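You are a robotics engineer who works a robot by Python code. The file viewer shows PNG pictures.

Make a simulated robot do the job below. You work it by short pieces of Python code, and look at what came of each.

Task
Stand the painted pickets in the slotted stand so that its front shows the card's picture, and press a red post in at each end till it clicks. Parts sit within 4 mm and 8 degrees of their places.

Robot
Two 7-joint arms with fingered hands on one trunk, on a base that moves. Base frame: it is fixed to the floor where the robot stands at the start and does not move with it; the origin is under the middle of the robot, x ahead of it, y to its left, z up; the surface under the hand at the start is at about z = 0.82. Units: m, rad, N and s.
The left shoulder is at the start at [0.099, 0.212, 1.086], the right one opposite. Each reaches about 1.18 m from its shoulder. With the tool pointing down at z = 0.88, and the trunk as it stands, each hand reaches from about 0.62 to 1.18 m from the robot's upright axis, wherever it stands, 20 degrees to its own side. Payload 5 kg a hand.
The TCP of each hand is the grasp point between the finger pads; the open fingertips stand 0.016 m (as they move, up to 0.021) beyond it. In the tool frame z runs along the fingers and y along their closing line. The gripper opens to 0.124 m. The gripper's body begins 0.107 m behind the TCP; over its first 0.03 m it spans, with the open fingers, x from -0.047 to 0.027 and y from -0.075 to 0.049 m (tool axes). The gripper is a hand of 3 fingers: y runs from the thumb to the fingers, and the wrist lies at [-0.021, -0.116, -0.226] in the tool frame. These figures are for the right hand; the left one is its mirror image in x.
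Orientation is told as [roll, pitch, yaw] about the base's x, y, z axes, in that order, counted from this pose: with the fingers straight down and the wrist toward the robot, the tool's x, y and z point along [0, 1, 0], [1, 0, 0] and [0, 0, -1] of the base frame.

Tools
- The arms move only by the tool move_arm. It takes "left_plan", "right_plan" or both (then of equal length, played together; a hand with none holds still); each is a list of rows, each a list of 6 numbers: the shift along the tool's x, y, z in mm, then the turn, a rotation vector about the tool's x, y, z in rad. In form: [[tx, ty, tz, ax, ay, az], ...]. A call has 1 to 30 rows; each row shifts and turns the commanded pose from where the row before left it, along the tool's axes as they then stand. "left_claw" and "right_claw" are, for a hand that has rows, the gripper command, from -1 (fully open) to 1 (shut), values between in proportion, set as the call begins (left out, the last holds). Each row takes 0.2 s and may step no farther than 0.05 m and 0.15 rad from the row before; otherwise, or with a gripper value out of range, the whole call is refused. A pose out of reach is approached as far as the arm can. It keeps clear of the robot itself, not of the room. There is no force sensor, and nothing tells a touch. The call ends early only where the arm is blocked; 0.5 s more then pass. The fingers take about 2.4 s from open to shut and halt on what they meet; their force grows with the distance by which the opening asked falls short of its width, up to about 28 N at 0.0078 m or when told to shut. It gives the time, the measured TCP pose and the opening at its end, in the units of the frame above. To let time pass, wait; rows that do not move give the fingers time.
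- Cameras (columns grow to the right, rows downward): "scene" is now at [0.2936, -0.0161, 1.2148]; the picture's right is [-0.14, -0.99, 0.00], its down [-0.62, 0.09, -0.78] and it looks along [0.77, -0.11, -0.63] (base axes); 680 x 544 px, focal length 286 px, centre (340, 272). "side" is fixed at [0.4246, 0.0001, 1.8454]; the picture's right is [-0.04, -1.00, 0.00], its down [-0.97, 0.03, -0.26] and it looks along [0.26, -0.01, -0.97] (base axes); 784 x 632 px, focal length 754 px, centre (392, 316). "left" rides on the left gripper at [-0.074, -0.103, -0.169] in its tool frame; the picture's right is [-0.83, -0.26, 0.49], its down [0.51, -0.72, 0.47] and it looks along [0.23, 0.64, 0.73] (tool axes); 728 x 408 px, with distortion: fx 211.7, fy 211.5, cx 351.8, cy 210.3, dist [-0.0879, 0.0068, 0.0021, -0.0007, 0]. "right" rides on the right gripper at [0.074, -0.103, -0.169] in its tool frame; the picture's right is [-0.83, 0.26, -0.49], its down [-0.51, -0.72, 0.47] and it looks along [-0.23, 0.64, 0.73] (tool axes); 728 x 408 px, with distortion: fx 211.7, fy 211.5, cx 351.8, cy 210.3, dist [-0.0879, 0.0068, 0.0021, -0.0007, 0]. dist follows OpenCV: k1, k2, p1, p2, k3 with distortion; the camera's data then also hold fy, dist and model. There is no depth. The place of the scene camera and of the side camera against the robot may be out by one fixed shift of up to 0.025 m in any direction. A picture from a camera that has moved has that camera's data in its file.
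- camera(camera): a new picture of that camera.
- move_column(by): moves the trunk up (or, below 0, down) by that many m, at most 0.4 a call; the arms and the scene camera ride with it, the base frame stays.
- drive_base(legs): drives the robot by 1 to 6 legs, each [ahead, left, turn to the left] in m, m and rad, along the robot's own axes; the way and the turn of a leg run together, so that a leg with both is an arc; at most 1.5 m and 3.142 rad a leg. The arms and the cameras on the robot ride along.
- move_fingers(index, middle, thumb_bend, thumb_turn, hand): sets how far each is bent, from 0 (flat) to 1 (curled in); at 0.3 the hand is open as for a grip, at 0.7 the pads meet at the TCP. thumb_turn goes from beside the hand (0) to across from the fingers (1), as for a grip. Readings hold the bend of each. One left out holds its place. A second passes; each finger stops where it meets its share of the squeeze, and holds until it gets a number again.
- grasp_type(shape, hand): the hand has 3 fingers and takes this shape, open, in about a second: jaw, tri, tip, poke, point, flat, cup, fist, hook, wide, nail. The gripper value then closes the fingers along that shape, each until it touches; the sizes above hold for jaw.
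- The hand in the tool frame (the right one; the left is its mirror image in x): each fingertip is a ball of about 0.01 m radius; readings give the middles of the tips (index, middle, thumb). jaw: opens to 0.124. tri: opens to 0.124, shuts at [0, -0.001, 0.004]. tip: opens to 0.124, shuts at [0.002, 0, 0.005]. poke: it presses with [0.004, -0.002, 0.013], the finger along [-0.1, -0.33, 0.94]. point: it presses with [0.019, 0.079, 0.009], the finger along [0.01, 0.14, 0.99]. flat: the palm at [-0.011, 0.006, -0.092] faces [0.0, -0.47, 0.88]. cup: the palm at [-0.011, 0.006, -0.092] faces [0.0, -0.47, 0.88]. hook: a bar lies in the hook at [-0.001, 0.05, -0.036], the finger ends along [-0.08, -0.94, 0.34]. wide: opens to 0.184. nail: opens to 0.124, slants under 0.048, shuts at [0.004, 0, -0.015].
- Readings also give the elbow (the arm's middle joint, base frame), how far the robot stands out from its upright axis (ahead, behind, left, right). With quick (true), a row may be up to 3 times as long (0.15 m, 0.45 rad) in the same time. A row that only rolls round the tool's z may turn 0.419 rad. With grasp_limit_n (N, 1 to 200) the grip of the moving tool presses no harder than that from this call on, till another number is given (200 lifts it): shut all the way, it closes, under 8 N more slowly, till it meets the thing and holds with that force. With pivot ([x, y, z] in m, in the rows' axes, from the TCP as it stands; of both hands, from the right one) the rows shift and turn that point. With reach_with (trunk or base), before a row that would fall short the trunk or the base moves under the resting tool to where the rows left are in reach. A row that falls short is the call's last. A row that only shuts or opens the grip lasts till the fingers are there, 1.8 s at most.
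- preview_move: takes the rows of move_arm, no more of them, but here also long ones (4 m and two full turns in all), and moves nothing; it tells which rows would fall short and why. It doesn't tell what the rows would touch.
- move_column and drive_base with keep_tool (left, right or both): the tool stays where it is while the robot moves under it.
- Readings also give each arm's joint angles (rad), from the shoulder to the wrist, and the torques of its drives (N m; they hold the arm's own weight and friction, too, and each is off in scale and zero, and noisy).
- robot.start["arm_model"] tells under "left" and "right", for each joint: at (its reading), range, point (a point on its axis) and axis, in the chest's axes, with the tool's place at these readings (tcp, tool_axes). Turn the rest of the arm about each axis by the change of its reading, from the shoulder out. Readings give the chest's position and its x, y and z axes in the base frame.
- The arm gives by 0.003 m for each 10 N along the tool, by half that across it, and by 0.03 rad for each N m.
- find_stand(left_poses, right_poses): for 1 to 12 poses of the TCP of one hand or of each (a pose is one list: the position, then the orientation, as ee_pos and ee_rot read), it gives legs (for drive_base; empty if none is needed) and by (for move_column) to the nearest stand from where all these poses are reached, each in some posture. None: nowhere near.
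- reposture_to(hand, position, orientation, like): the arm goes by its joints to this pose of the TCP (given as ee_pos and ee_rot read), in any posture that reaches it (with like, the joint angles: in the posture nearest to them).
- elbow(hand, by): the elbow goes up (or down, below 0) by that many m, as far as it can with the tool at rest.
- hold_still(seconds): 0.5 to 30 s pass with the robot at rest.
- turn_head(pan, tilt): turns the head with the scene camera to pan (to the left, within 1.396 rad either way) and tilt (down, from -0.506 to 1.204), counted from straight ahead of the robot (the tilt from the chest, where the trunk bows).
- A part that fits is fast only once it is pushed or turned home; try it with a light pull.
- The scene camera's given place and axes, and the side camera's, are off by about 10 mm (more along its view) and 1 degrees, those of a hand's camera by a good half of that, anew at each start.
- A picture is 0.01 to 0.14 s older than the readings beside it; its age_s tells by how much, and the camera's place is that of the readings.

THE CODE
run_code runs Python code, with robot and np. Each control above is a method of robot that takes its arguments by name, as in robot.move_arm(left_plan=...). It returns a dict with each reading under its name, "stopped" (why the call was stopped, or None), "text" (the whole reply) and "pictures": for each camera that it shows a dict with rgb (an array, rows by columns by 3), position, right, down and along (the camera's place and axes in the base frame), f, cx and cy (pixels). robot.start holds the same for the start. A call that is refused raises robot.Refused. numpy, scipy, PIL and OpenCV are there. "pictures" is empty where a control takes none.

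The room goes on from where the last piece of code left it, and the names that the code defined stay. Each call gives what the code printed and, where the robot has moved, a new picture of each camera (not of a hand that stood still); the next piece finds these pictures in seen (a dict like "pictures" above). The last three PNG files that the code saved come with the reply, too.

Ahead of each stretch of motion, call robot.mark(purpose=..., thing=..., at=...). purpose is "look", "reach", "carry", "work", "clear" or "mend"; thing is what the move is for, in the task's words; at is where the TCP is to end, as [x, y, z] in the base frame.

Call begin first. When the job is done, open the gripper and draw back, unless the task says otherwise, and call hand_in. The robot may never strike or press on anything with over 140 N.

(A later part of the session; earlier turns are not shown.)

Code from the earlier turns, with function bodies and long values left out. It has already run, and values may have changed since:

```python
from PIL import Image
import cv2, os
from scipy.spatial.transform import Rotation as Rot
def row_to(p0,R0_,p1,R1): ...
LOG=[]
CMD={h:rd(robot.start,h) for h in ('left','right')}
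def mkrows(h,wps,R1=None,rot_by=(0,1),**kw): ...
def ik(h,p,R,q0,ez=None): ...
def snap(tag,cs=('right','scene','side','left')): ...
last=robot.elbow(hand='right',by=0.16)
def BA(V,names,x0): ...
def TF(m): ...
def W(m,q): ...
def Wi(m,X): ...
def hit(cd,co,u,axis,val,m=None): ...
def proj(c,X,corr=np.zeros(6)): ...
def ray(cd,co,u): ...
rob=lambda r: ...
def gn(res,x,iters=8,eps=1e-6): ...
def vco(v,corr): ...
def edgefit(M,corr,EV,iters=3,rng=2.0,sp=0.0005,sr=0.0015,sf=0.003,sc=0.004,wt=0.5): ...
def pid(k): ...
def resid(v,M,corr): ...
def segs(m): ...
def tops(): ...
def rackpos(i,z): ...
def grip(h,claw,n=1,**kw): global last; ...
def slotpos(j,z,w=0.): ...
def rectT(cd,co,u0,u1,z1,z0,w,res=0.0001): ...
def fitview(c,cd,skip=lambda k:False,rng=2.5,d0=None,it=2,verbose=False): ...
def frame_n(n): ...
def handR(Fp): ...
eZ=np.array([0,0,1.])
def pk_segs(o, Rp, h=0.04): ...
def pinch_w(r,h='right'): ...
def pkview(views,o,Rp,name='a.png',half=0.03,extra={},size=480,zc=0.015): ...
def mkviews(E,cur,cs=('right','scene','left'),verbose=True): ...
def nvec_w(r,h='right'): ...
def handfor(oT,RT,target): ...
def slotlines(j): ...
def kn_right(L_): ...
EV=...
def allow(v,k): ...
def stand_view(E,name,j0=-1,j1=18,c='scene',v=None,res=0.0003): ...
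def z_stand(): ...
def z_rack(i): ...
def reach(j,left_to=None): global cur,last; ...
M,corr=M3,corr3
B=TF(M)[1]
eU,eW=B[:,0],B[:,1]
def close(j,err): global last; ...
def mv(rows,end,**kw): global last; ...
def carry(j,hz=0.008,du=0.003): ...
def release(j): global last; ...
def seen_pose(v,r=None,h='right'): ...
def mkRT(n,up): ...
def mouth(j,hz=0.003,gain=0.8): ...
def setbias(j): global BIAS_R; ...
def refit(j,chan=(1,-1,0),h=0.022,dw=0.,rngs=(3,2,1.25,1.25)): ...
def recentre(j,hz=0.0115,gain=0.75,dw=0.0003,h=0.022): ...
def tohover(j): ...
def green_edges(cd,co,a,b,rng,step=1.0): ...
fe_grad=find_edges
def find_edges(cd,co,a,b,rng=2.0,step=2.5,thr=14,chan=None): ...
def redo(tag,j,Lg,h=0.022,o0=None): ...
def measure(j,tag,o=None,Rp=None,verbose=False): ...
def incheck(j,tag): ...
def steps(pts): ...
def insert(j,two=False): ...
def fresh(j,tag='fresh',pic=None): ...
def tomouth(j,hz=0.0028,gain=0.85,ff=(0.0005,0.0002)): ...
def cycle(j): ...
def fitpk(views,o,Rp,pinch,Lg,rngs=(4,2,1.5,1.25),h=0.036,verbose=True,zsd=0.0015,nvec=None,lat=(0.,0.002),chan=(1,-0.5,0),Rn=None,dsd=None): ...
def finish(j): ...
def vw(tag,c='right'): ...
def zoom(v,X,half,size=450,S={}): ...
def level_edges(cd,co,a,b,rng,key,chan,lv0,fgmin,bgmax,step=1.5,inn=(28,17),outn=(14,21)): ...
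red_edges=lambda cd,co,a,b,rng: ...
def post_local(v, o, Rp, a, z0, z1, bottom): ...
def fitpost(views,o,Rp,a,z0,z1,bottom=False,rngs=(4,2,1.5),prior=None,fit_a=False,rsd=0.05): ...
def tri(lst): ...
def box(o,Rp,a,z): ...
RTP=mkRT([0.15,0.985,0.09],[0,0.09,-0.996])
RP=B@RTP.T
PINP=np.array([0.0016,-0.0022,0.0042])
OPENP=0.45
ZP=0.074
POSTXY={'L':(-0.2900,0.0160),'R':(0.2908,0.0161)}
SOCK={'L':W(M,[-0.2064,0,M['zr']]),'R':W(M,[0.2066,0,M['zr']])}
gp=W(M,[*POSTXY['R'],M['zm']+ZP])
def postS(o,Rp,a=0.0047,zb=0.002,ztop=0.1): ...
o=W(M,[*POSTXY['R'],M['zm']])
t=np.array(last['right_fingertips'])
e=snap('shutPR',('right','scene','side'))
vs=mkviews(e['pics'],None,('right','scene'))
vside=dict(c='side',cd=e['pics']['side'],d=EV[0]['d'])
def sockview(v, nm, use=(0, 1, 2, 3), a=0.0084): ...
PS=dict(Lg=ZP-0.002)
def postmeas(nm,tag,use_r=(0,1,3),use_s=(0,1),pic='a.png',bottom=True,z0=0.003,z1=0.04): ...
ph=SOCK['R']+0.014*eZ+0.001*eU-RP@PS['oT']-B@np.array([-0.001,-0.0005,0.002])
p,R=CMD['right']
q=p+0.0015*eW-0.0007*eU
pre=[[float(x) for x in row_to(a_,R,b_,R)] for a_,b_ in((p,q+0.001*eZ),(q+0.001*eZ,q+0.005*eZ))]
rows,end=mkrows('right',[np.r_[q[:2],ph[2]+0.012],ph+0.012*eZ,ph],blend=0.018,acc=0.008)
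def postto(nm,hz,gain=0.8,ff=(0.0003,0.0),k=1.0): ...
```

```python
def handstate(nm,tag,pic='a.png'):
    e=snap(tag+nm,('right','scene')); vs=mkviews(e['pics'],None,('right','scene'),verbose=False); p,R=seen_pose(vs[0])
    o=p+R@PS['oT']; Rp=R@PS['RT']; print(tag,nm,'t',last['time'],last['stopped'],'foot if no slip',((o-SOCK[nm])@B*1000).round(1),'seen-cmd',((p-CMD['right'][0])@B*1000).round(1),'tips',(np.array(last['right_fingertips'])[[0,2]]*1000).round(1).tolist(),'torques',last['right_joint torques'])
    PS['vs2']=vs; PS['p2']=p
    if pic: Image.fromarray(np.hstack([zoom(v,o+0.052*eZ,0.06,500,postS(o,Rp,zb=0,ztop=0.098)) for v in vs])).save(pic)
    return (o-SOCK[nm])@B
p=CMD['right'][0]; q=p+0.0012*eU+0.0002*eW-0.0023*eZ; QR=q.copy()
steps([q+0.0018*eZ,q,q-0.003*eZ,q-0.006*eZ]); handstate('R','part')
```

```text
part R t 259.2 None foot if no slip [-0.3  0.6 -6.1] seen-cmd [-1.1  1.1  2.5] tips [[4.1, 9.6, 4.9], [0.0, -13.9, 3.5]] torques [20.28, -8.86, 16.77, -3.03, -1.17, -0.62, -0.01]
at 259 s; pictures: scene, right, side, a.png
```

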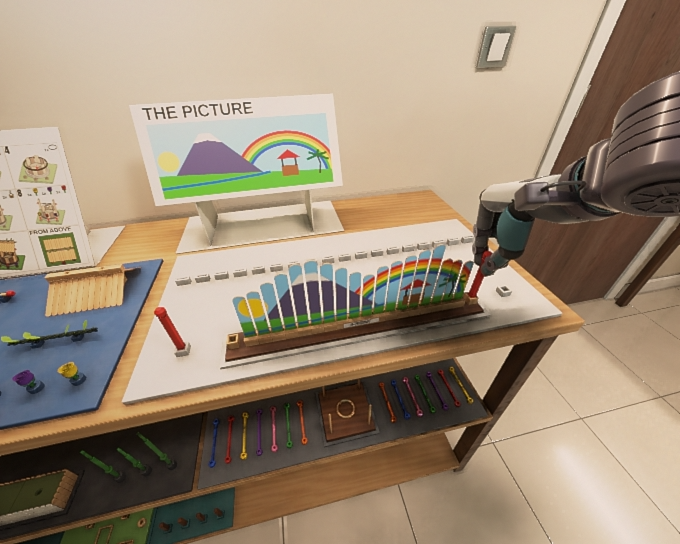

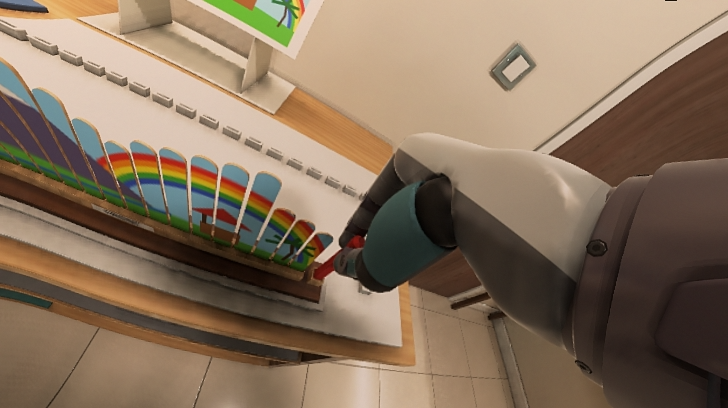

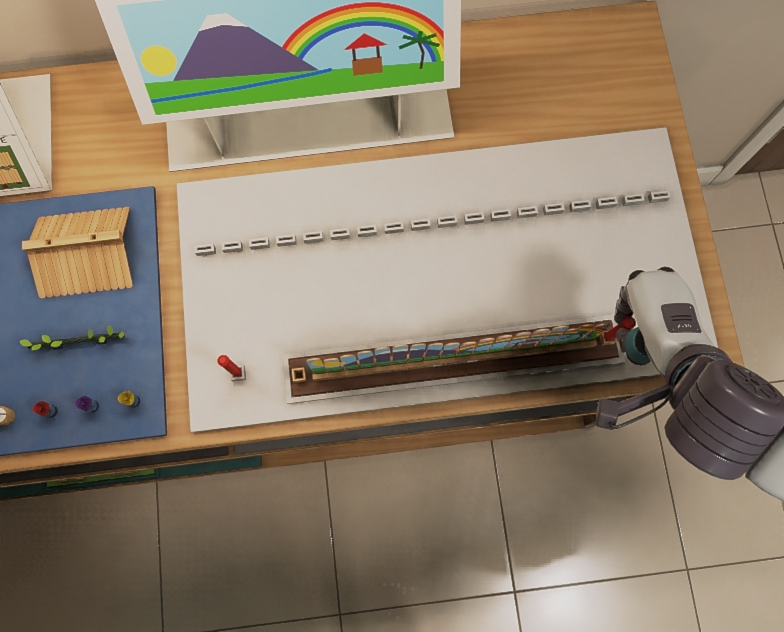

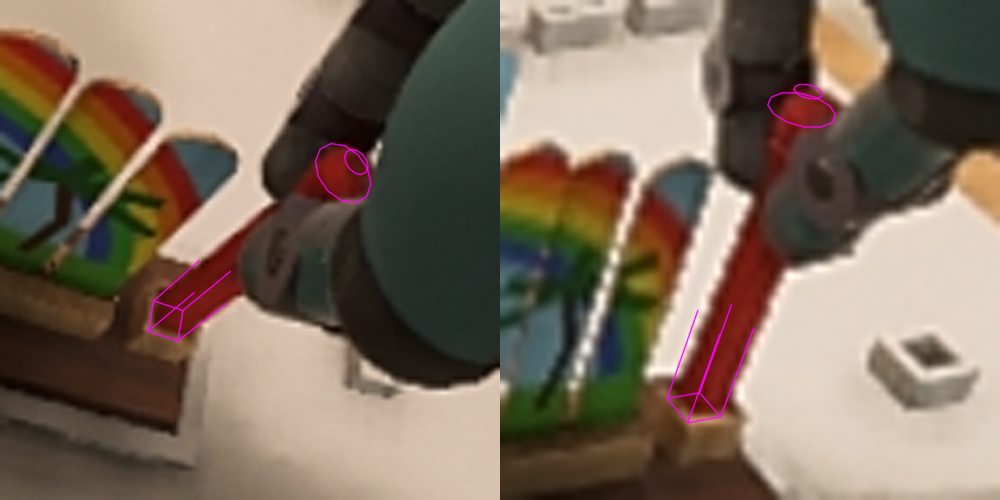

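```python
robot.mark(purpose='work',thing='right red post',at=(QR-0.019*eZ).tolist())
q=QR-0.0004*eW
steps([q-z*eZ for z in(0.009,0.012,0.015,0.0175,0.020,0.022)]); handstate('R','press')
```

```text
press R t 260.7 None foot if no slip [ -0.8   0.3 -18.7] seen-cmd [-1.7  1.   5.9] tips [[4.1, 9.6, 4.9], [0.0, -13.9, 3.5]] torques [15.86, -9.38, 13.59, -1.75, -0.13, -0.25, -0.23]
at 261 s; pictures: scene, right, side, a.png
```

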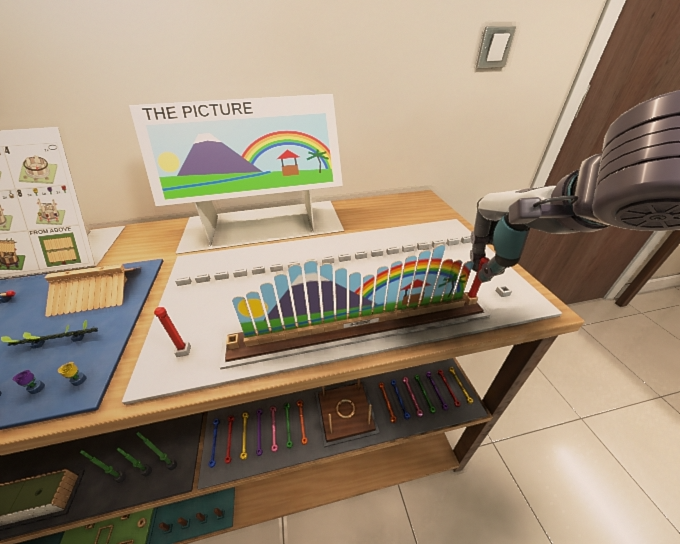

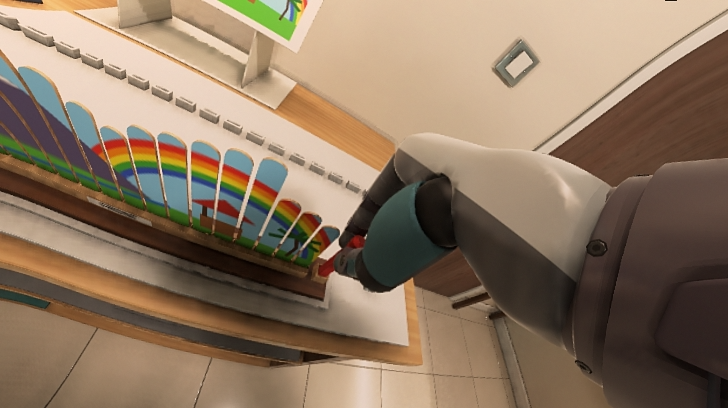

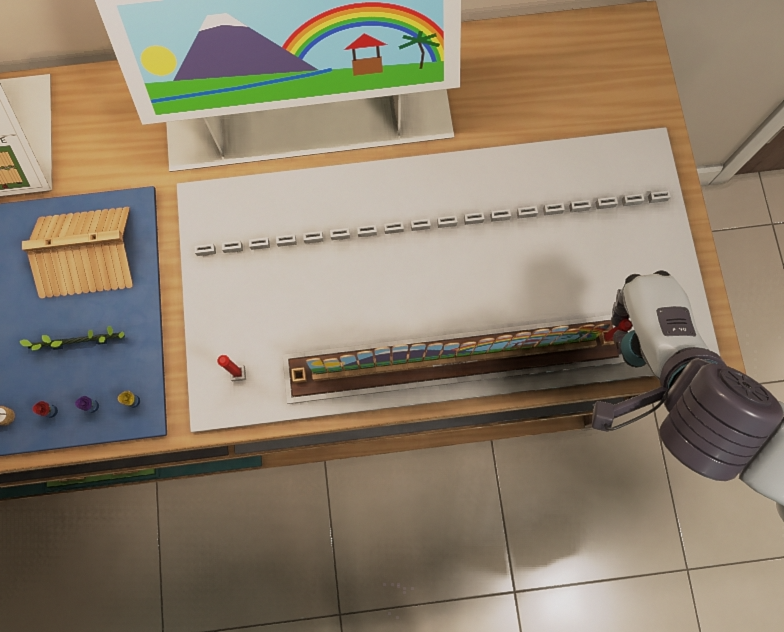

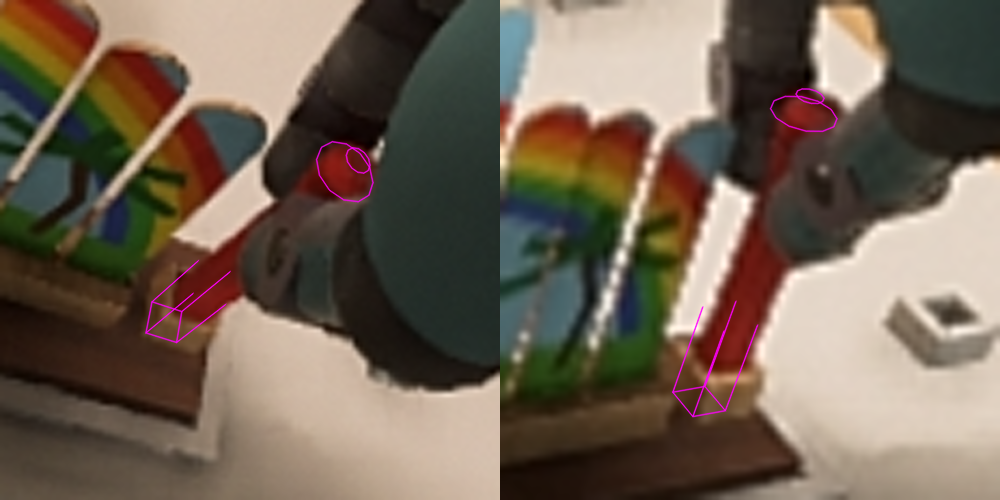

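```python
steps([q-z*eZ for z in(0.0235,0.025,0.025)]); f1=handstate('R','press2',pic=None)
steps([q-z*eZ for z in(0.021,0.018,0.0165,0.0155)]); f2=handstate('R','pull')
tagd={L_['tag']:L_ for L_ in LOG}
Image.fromarray(np.hstack([cv2.resize(tagd[t_]['pics']['right']['rgb'][225:295,305:380],None,fx=5,fy=5,interpolation=cv2.INTER_CUBIC) for t_ in('partR','pressR','press2R','pullR')])).save('b.png')
```

```text
press2 R t 261.4 None foot if no slip [ -1.    0.9 -19. ] seen-cmd [-1.9  1.5  8.6] tips [[3.2, 8.7, 5.4], [0.0, -13.9, 3.5]] torques [13.64, -8.53, 10.41, -1.19, 0.3, 0.01, -0.24]
pull R t 262.7 None foot if no slip [ -0.6  -1.2 -16.9] seen-cmd [-1.4 -0.2  1.2] tips [[3.2, 8.7, 5.4], [0.6, -14.0, 3.2]] torques [21.58, -8.78, 18.13, -2.8, -1.33, -0.69, -0.09]
at 263 s; pictures: scene, side, a.png, b.png
```

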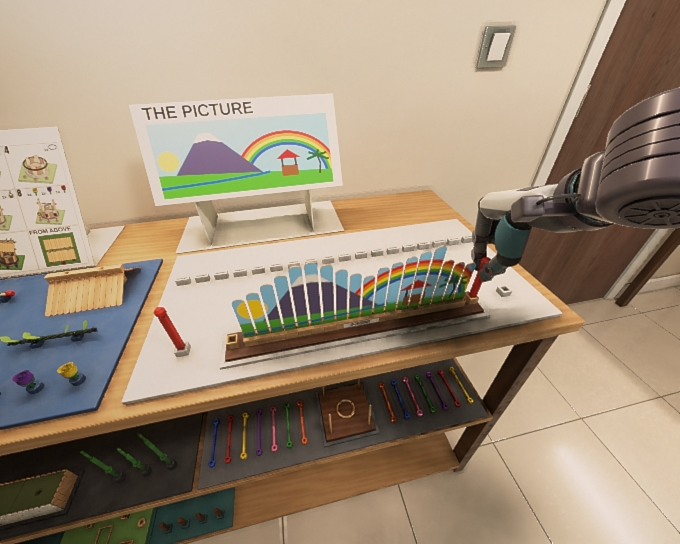

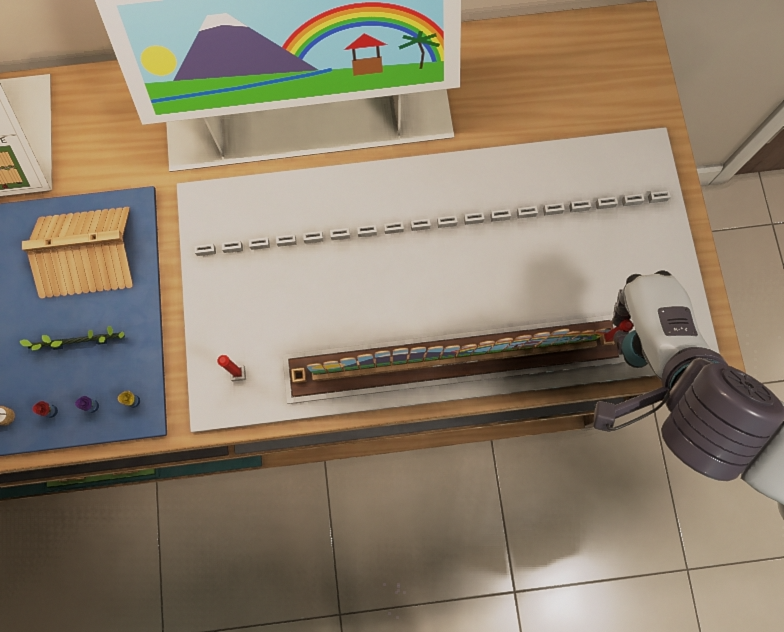

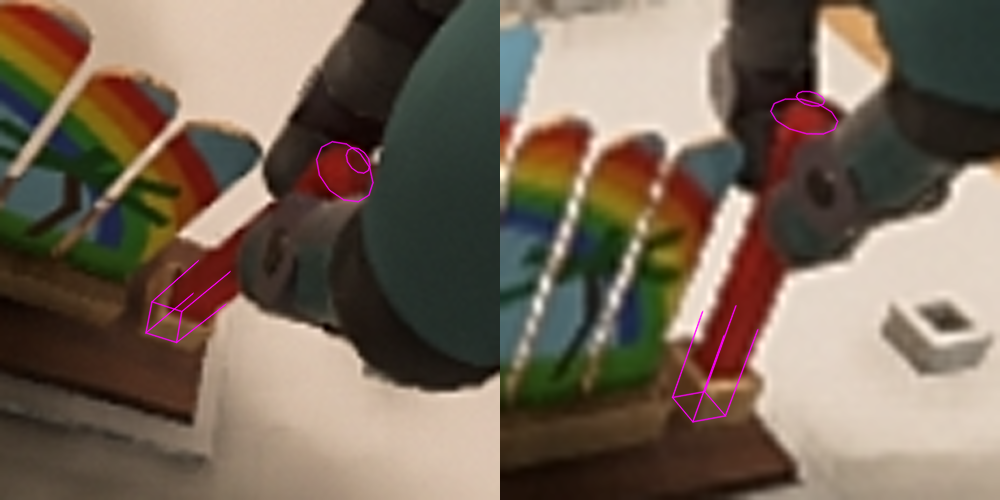

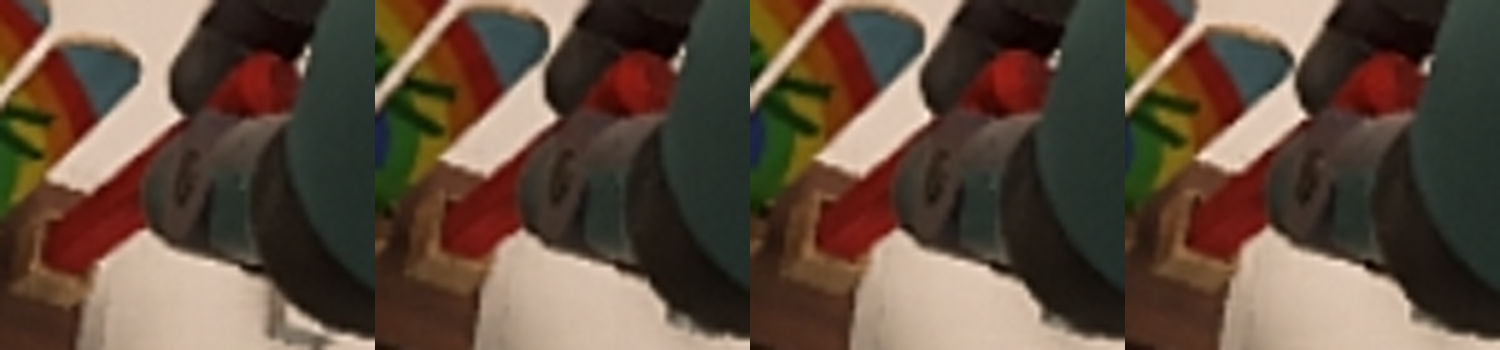

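```python
def shift(t1,t2,c,box_):
    x0,y0,x1,y1=box_; g=[cv2.cvtColor(tagd[t]['pics'][c]['rgb'],cv2.COLOR_RGB2GRAY).astype(np.float32) for t in(t1,t2)]
    a=cv2.resize(g[0][y0:y1,x0:x1],None,fx=8,fy=8,interpolation=cv2.INTER_CUBIC); b=cv2.resize(g[1][y0-5:y1+5,x0-5:x1+5],None,fx=8,fy=8,interpolation=cv2.INTER_CUBIC)
    r=cv2.matchTemplate(b,a,cv2.TM_CCOEFF_NORMED); iy,ix=np.unravel_index(r.argmax(),r.shape); return (ix-40)/8,(iy-40)/8,round(float(r.max()),2)
print('socket in hand view',shift('press2R','pullR','right',(308,266,328,286)),'mat corner',shift('press2R','pullR','right',(395,335,425,368)))
print('stand right end in scene',shift('press2R','pullR','scene',(462,298,488,313)),'left end',shift('press2R','pullR','scene',(222,335,245,362)),'holder',shift('press2R','pullR','scene',(495,283,515,300)))
steps([q-z*eZ+0.0004*eW for z in(0.017,0.0185,0.0198)]); handstate('R','down',pic=None)
tagd={L_['tag']:L_ for L_ in LOG}
print('after lowering: right end',shift('press2R','downR','scene',(462,298,488,313)),'left end',shift('press2R','downR','scene',(222,335,245,362)),'holder',shift('press2R','downR','scene',(495,283,515,300)))
```

```text
socket in hand view (np.float64(-0.75), np.float64(-0.25), 0.96) mat corner (np.float64(-1.5), np.float64(-1.0), 0.99)
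stand right end in scene (np.float64(0.5), np.float64(0.0), 0.99) left end (np.float64(-0.5), np.float64(0.25), 0.98) holder (np.float64(0.25), np.float64(0.0), 0.99)
down R t 263.4 None foot if no slip [ -0.3   1.  -17.9] seen-cmd [-1.2  1.6  4.4] tips [[3.2, 8.7, 5.4], [0.6, -14.0, 3.2]] torques [18.23, -7.95, 15.61, -1.2, -0.54, -0.18, -0.17]
after lowering: right end (np.float64(0.375), np.float64(0.0), 0.99) left end (np.float64(-0.25), np.float64(0.125), 0.99) holder (np.float64(0.25), np.float64(0.0), 0.99)
at 263 s; pictures: scene, side
```

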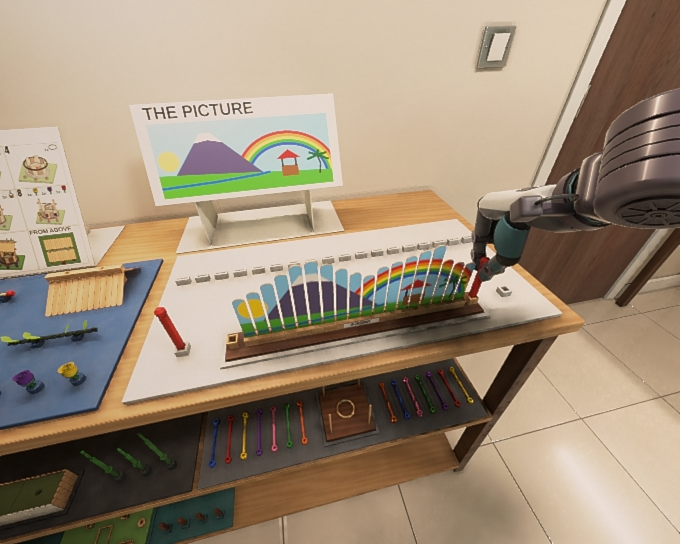

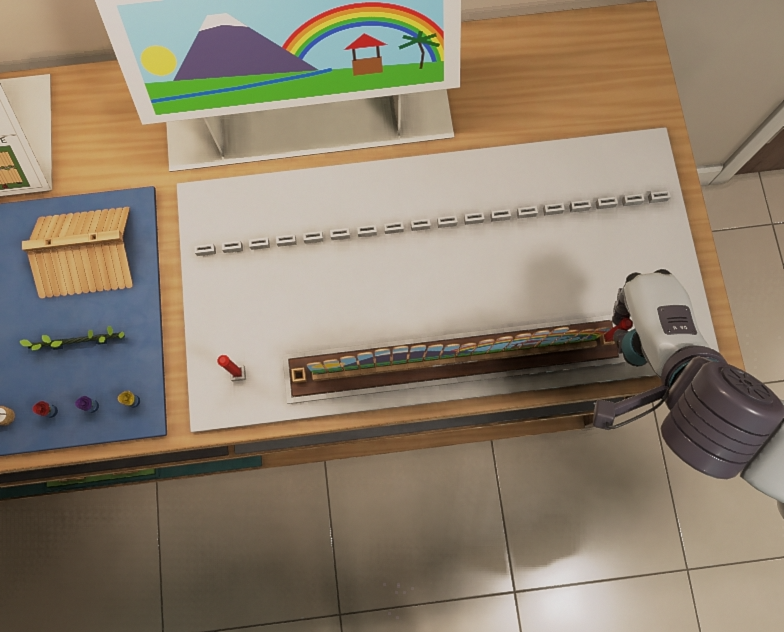

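```python
e0=snap('beforepullR',('right','scene','side'))
p=CMD['right'][0].copy(); PR0=p.copy()
steps([p+0.002*eZ+0.0004*eW,p+0.004*eZ+0.0008*eW,p+0.006*eZ+0.0009*eW,p+0.0072*eZ+0.0009*eW]); handstate('R','pull2',pic=None); LOG[-1]['pics']['side']=robot.camera(camera='side')['pictures']['side']
tagd={L_['tag']:L_ for L_ in LOG}
print('socket in hand view',shift('beforepullR','pull2R','right',(308,266,328,286)),'mat corner',shift('beforepullR','pull2R','right',(395,335,425,368)))
print('stand right end in scene',shift('beforepullR','pull2R','scene',(462,296,484,311)),'left end',shift('beforepullR','pull2R','scene',(222,335,245,362)),'holder',shift('beforepullR','pull2R','scene',(495,283,515,300)))
Image.fromarray(np.hstack([cv2.resize(tagd[t_]['pics']['scene']['rgb'][245:330,440:520],None,fx=8,fy=8,interpolation=cv2.INTER_CUBIC) for t_ in('beforepullR','pull2R')])).save('a.png')
Image.fromarray(np.hstack([cv2.resize(tagd[t_]['pics']['right']['rgb'][230:320,280:375],None,fx=7,fy=7,interpolation=cv2.INTER_CUBIC) for t_ in('beforepullR','pull2R')])).save('b.png')
```

```text
pull2 R t 264.5 None foot if no slip [ -0.6   0.7 -13.7] seen-cmd [-1.5  0.6  1.5] tips [[3.2, 8.7, 5.4], [0.6, -14.0, 3.2]] torques [21.93, -8.78, 18.77, -3.53, -1.42, -0.33, -0.16]
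socket in hand view (np.float64(0.0), np.float64(0.25), 0.99) mat corner (np.float64(-1.75), np.float64(0.25), 0.98)
stand right end in scene (np.float64(0.5), np.float64(-1.375), 0.98) left end (np.float64(-0.125), np.float64(0.0), 0.99) holder (np.float64(0.0), np.float64(0.0), 1.0)
at 265 s; pictures: scene, right, side, a.png, b.png
```

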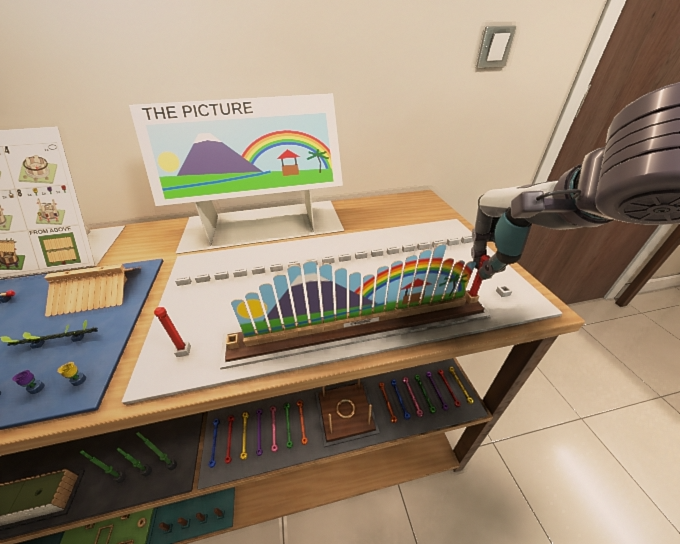

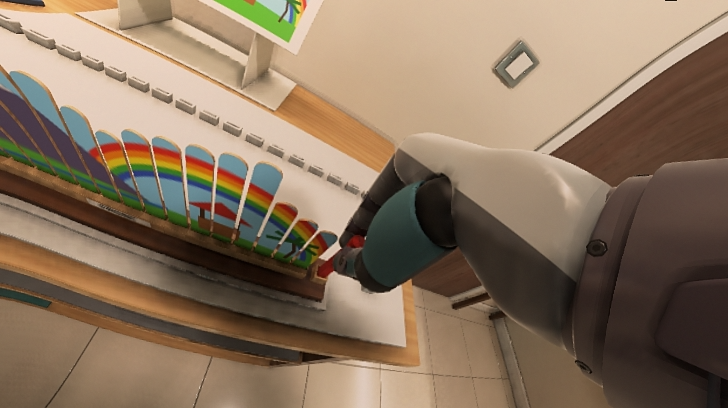

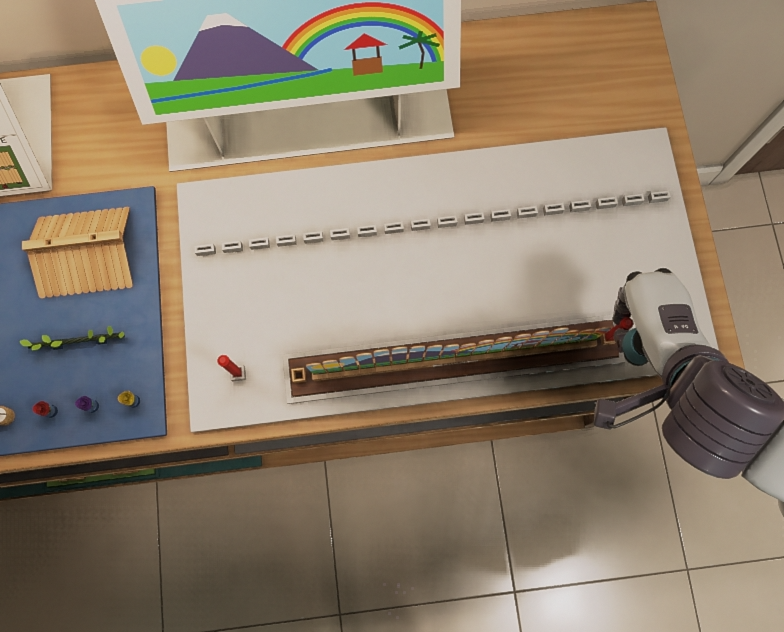

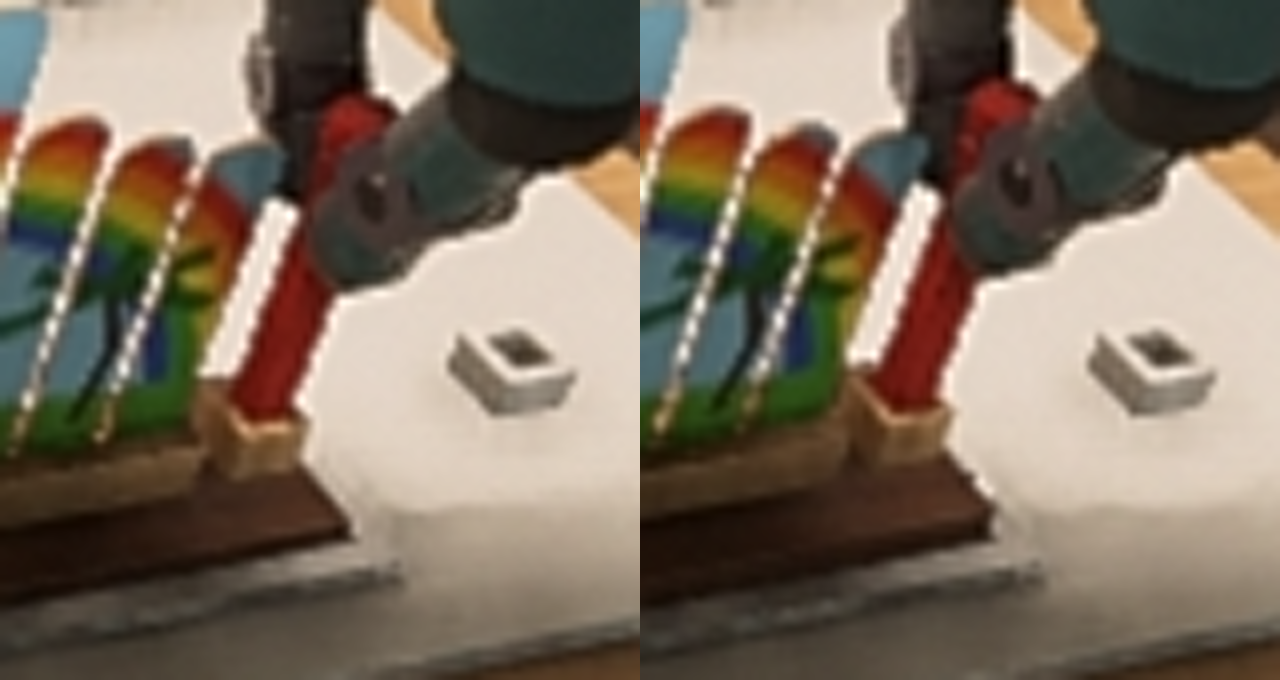

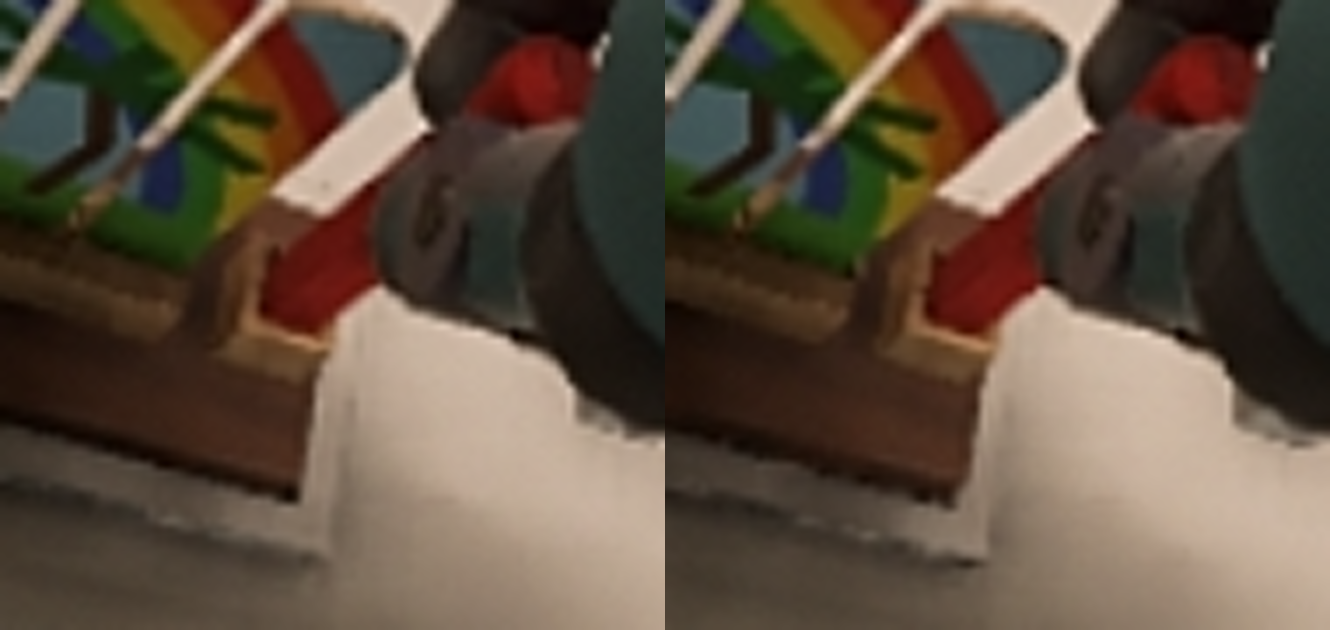

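```python
steps([PR0+0.005*eZ+0.0006*eW,PR0+0.0025*eZ,PR0+0.001*eZ-0.0003*eW])
robot.mark(purpose='clear',thing='right red post',at=CMD['right'][0].tolist())
last=robot.move_arm(right_plan=[[0.]*6],right_claw=OPENP); print(last['time'],last['right_opening'])
gpL=W(M,[*POSTXY['L'],M['zm']+ZP]); tgtL=gpL-RP@PINP-B@np.array([0.0003,0.002,0.0015])
p=CMD['right'][0]
rowsL,endL=mkrows('right',[np.r_[p[:2],1.035],np.r_[tgtL[:2],1.035],tgtL],RP,rot_by=(0.25,0.75),blend=0.028,acc=0.014)
print(len(rowsL),robot.preview_move(right_plan=rowsL)['text'])
qq=np.array(tagd['in0']['r']['right_joint angles']); print(ik('right',tgtL,RP,qq,1.22)[:2])
e=snap('relR',('right','scene')); v=fitview('scene',e['pics']['scene'],lambda k:pid(k)>=0); stand_view(e['pics'],'b.png',-2,19,v=v,res=0.00033);
```

```text
267.3 0.0331
20 every row is in reach
right fingertips at the last pose, as now bent (base frame): [[0.629, 0.203, 0.908], [0.591, 0.191, 0.969], [0.574, 0.205, 0.904]]
(array([ 2.4922,  0.1138, -1.7304,  2.04  , -2.0394,  1.6366, -1.132 ]), array([[ 0.1   , -0.1281,  1.0877],
       [ 0.1   , -0.2118,  1.0877],
       [ 0.2365, -0.2282,  1.1287],
       [ 0.5607, -0.231 ,  1.22  ],
       [ 0.5522, -0.0878,  1.1938],
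       [ 0.464 ,  0.1904,  1.1229],
       [ 0.5008,  0.1878,  1.0822]]))
at 267 s; pictures: scene, right, side, b.png
```

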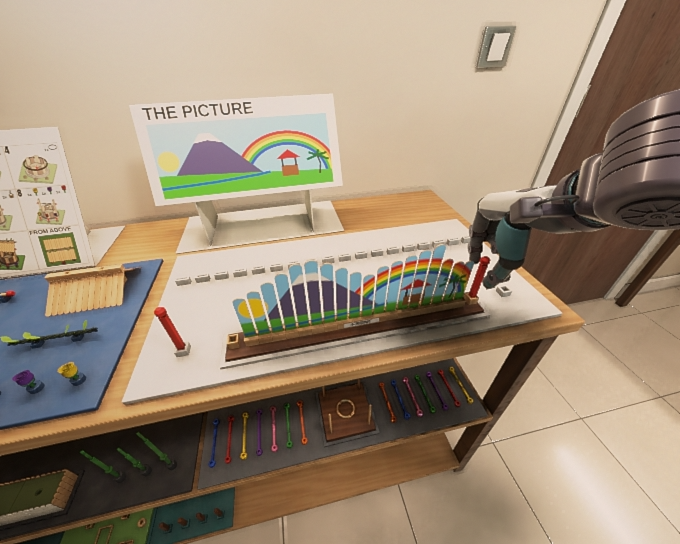

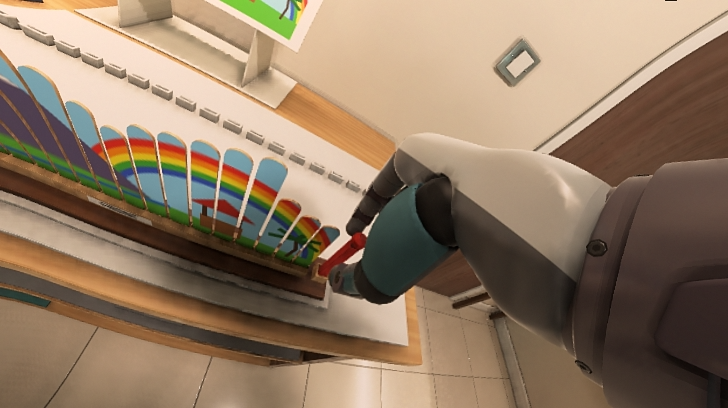

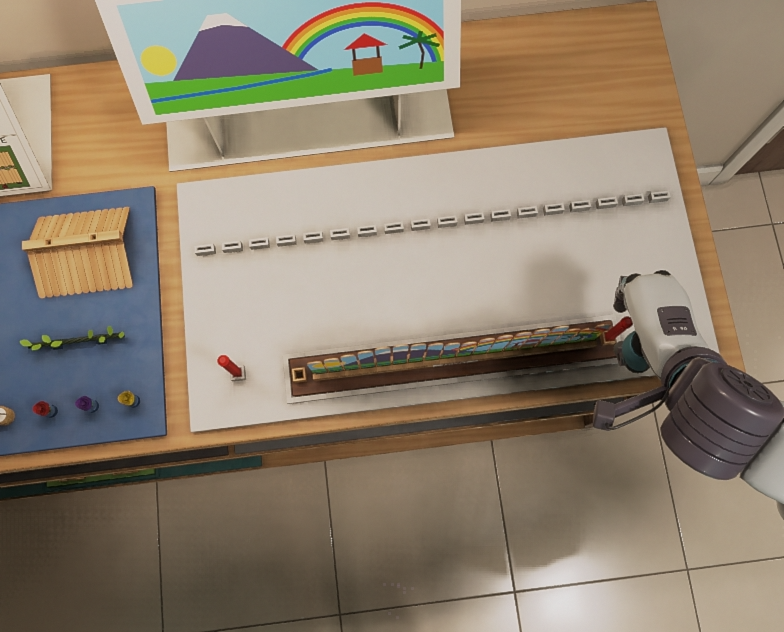

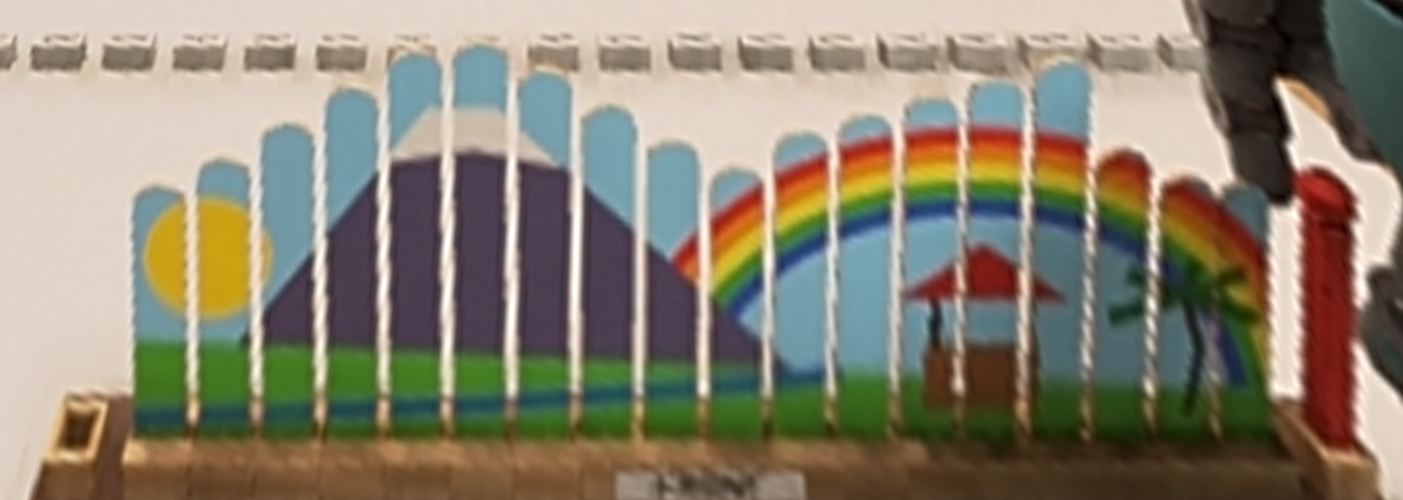

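```python
robot.mark(purpose='reach',thing='left red post',at=tgtL.tolist())
p=CMD['right'][0]
rows,end=mkrows('right',[np.r_[p[:2],1.035],np.r_[tgtL[:2],1.035],np.r_[tgtL[:2],0.965]],RP,blend=0.028,acc=0.014); mv(rows,end)
print(last['time'],last['stopped'],last['right_elbow'],last['right_joint angles'])
assert last['right_elbow'][2]>1.17 and last['stopped'] is None
e=snap('abovePL',('right',)); v=fitview('right',e['pics']['right'],lambda k:pid(k)>=0,verbose=True); p,R=seen_pose(v); dev=(p-CMD['right'][0]); print(dev@B*1000)
tgtL=gpL-RP@PINP-dev
rows,end=mkrows('right',[tgtL+0.035*eZ,tgtL],acc=0.008); mv(rows,end)
e=snap('prePL',('right','scene')); vs=mkviews(e['pics'],None,('right','scene')); p,R=seen_pose(vs[0])
print('post-pinch',((gpL-p-R@PINP)@B*1000).round(1),'seen-cmd',((p-CMD['right'][0])@B*1000).round(1),last['right_elbow'],last['right_opening'])
o,Rp,aa,sd,info=fitpost(vs,W(M,[*POSTXY['L'],M['zm']]),B.copy(),0.0046,0.018,0.05,rsd=0.01); print(Wi(M,o+Rp[:,2]*ZP),info,(sd*1000).round(1))
S=postS(W(M,[*POSTXY['L'],M['zm']]),B)
for k,t_ in enumerate(np.array(last['right_fingertips'])[[0,2]]): c=p+R@t_; S[f't{k}a']=(c-0.003*eU,c+0.003*eU); S[f't{k}b']=(c-0.003*eW,c+0.003*eW)
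Image.fromarray(np.hstack([zoom(v,gpL-0.015*eZ,0.045,450,S) for v in vs])).save('a.png')
```

```text
271.4 None [0.5487, -0.236, 1.2501] [2.552, 0.127, -1.656, 2.018, -1.962, 1.663, -1.19]
right 219 0.12 [-0.4 -1.1  0.2  3.4  0.5  1.5]
[-2.8522  2.1296  2.0511]
right 223 0.15 [-0.2 -0.3 -0.8  3.1 -0.4  2.9]
scene 165 0.16 [-0.   0.   0.1  0.2  0.6  1.4]
post-pinch [-0.1  3.  -1.3] seen-cmd [-2.7 -0.9  3.3] [0.5611, -0.2328, 1.2187] 0.0323
[-0.2897  0.0153  0.9059] [([10, 10], 0.13), ([9, 10], 0.26)] [ 0.5  0.4  0.1  9.3  9.7 10.   0.1]
at 273 s; pictures: scene, right, side, a.png
```

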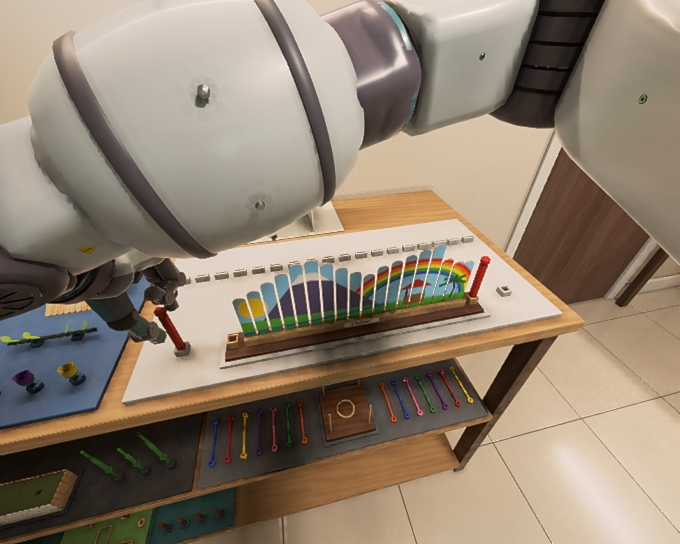

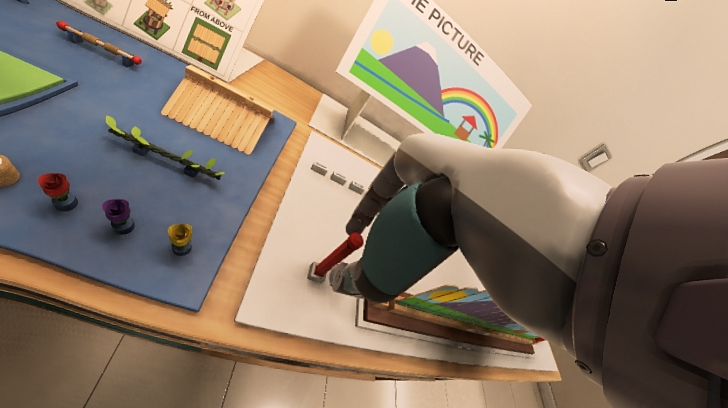

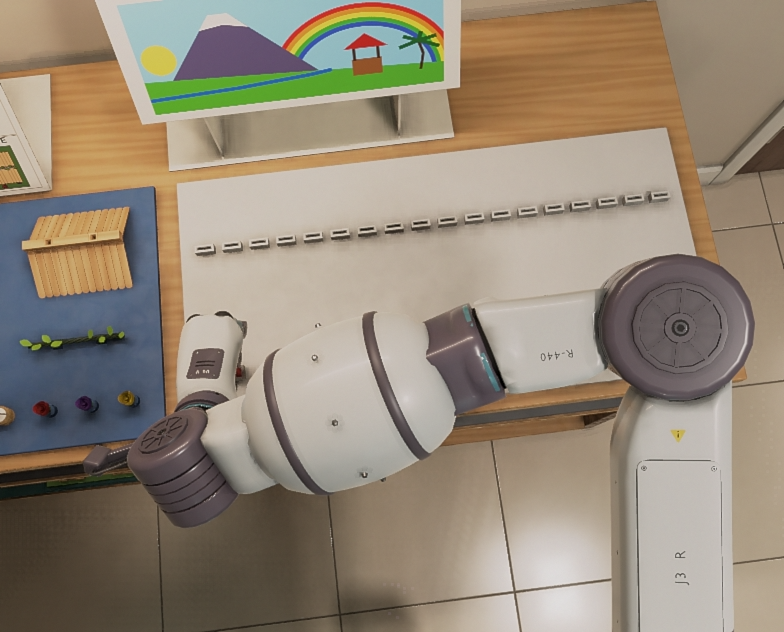

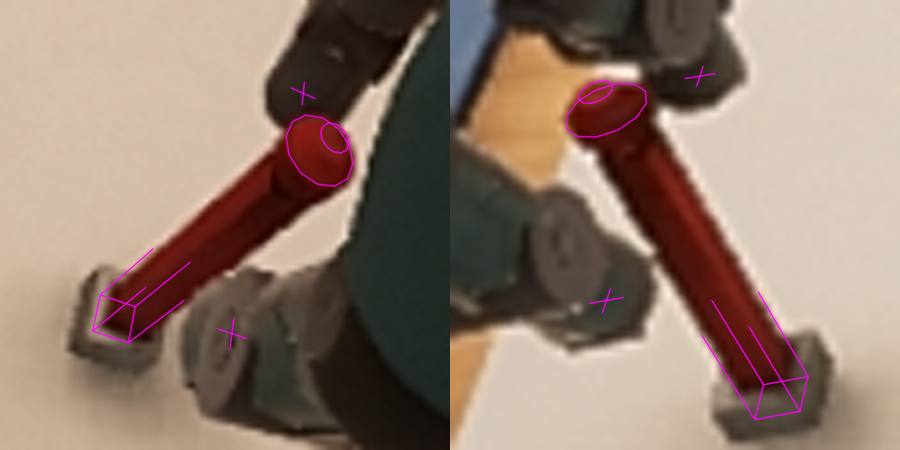

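```python
p=CMD['right'][0]; rows,end=mkrows('right',[p+0.0035*eW-0.0008*eZ]); mv(rows+[[0.]*6]*8,end,right_claw=1.0)
t=np.array(last['right_fingertips']); print(last['time'],last['right_opening'],(t*1000).round(1).tolist(),last['right_bend'])
e=snap('shutPL',('right','scene')); vs=mkviews(e['pics'],None,('right','scene'),verbose=False); p,R=seen_pose(vs[0])
o,Rp,aa,sd,info=fitpost(vs,W(M,[*POSTXY['L'],M['zm']]),B.copy(),0.0046,0.016,0.05,rsd=0.04,prior=lambda o,Rp:(o-W(M,[*POSTXY['L'],M['zm']]))/[0.0006,0.0006,0.0001])
lean=(o+Rp[:,2]*ZP-gpL)@B; print('lean at pinch',(lean*1000).round(1),info,'pinch-post',((p+R@PINP-o-Rp[:,2]*ZP)@B*1000).round(1)); dev=p-CMD['right'][0]
Image.fromarray(np.hstack([zoom(v,gpL-0.015*eZ,0.045,400,postS(W(M,[*POSTXY['L'],M['zm']]),B)) for v in vs])).save('b.png')
assert np.abs(lean[:2]).max()<0.0035 and np.linalg.norm(t[0]-t[2])>0.021
PS=dict(Lg=(p+R@PINP)[2]-M['zm']-0.002); PS['RT']=RTP.copy(); PS['oT']=PINP-RTP[:,2]*PS['Lg']
ph=SOCK['L']+0.014*eZ-0.001*eU-RP@PS['oT']-B@np.array([-0.0015,0.001,0.002])
robot.mark(purpose='carry',thing='left red post',at=(ph-0.03*eZ).tolist())
p,R=CMD['right']; q=p-0.7*(lean[0]*eU+lean[1]*eW)
pre=[[float(x) for x in row_to(a_,R,b_,R)] for a_,b_ in((p,q+0.001*eZ),(q+0.001*eZ,q+0.005*eZ))]; CMD['right']=(q+0.005*eZ,R)
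rows,end=mkrows('right',[np.r_[q[:2],ph[2]+0.012],ph+0.012*eZ,ph],blend=0.018,acc=0.008); mv(pre+rows,end)
off=postmeas('L','hover',use_r=(0,2,3),use_s=(0,1,3))
```

```text
275.3 0.0042 [[3.0, 10.1, 4.3], [-11.7, -4.4, -68.0], [-1.7, -13.2, 3.4]] [0.69, 0.99, 0.68, 1.0]
lean at pinch [-0.3  0.9 -0. ] [([11, 10], 0.13), ([8, 10], 0.28)] pinch-post [1.1 1.6 0.2]
 socket shift ([0.9, 0.1], [9, 0, 4, 9], [-0.03, None, -0.04, -0.05]) ([-0.1, -1.5], [7, 6, 0, 0], [-0.49, 0.02, None, None])
hover L t 277.7 None foot uwz mm [-3.8 -2.6 15.2] rot [-1.9  1.9  1.3] vs predicted [-2.3 -3.5  0.3] pinch in post [ 0.2  0.5 72. ] sd [ 0.7  0.5  1.2 17.  18.3 54.7] [([12, 12, 2, 2], 0.15), ([11, 6], 0.27)] seen-cmd [-1.8  1.3  2.9] [[3.0, 10.1, 4.3], [0.1, -13.3, 3.1]]
at 278 s; pictures: scene, right, side, b.png, a.png
```

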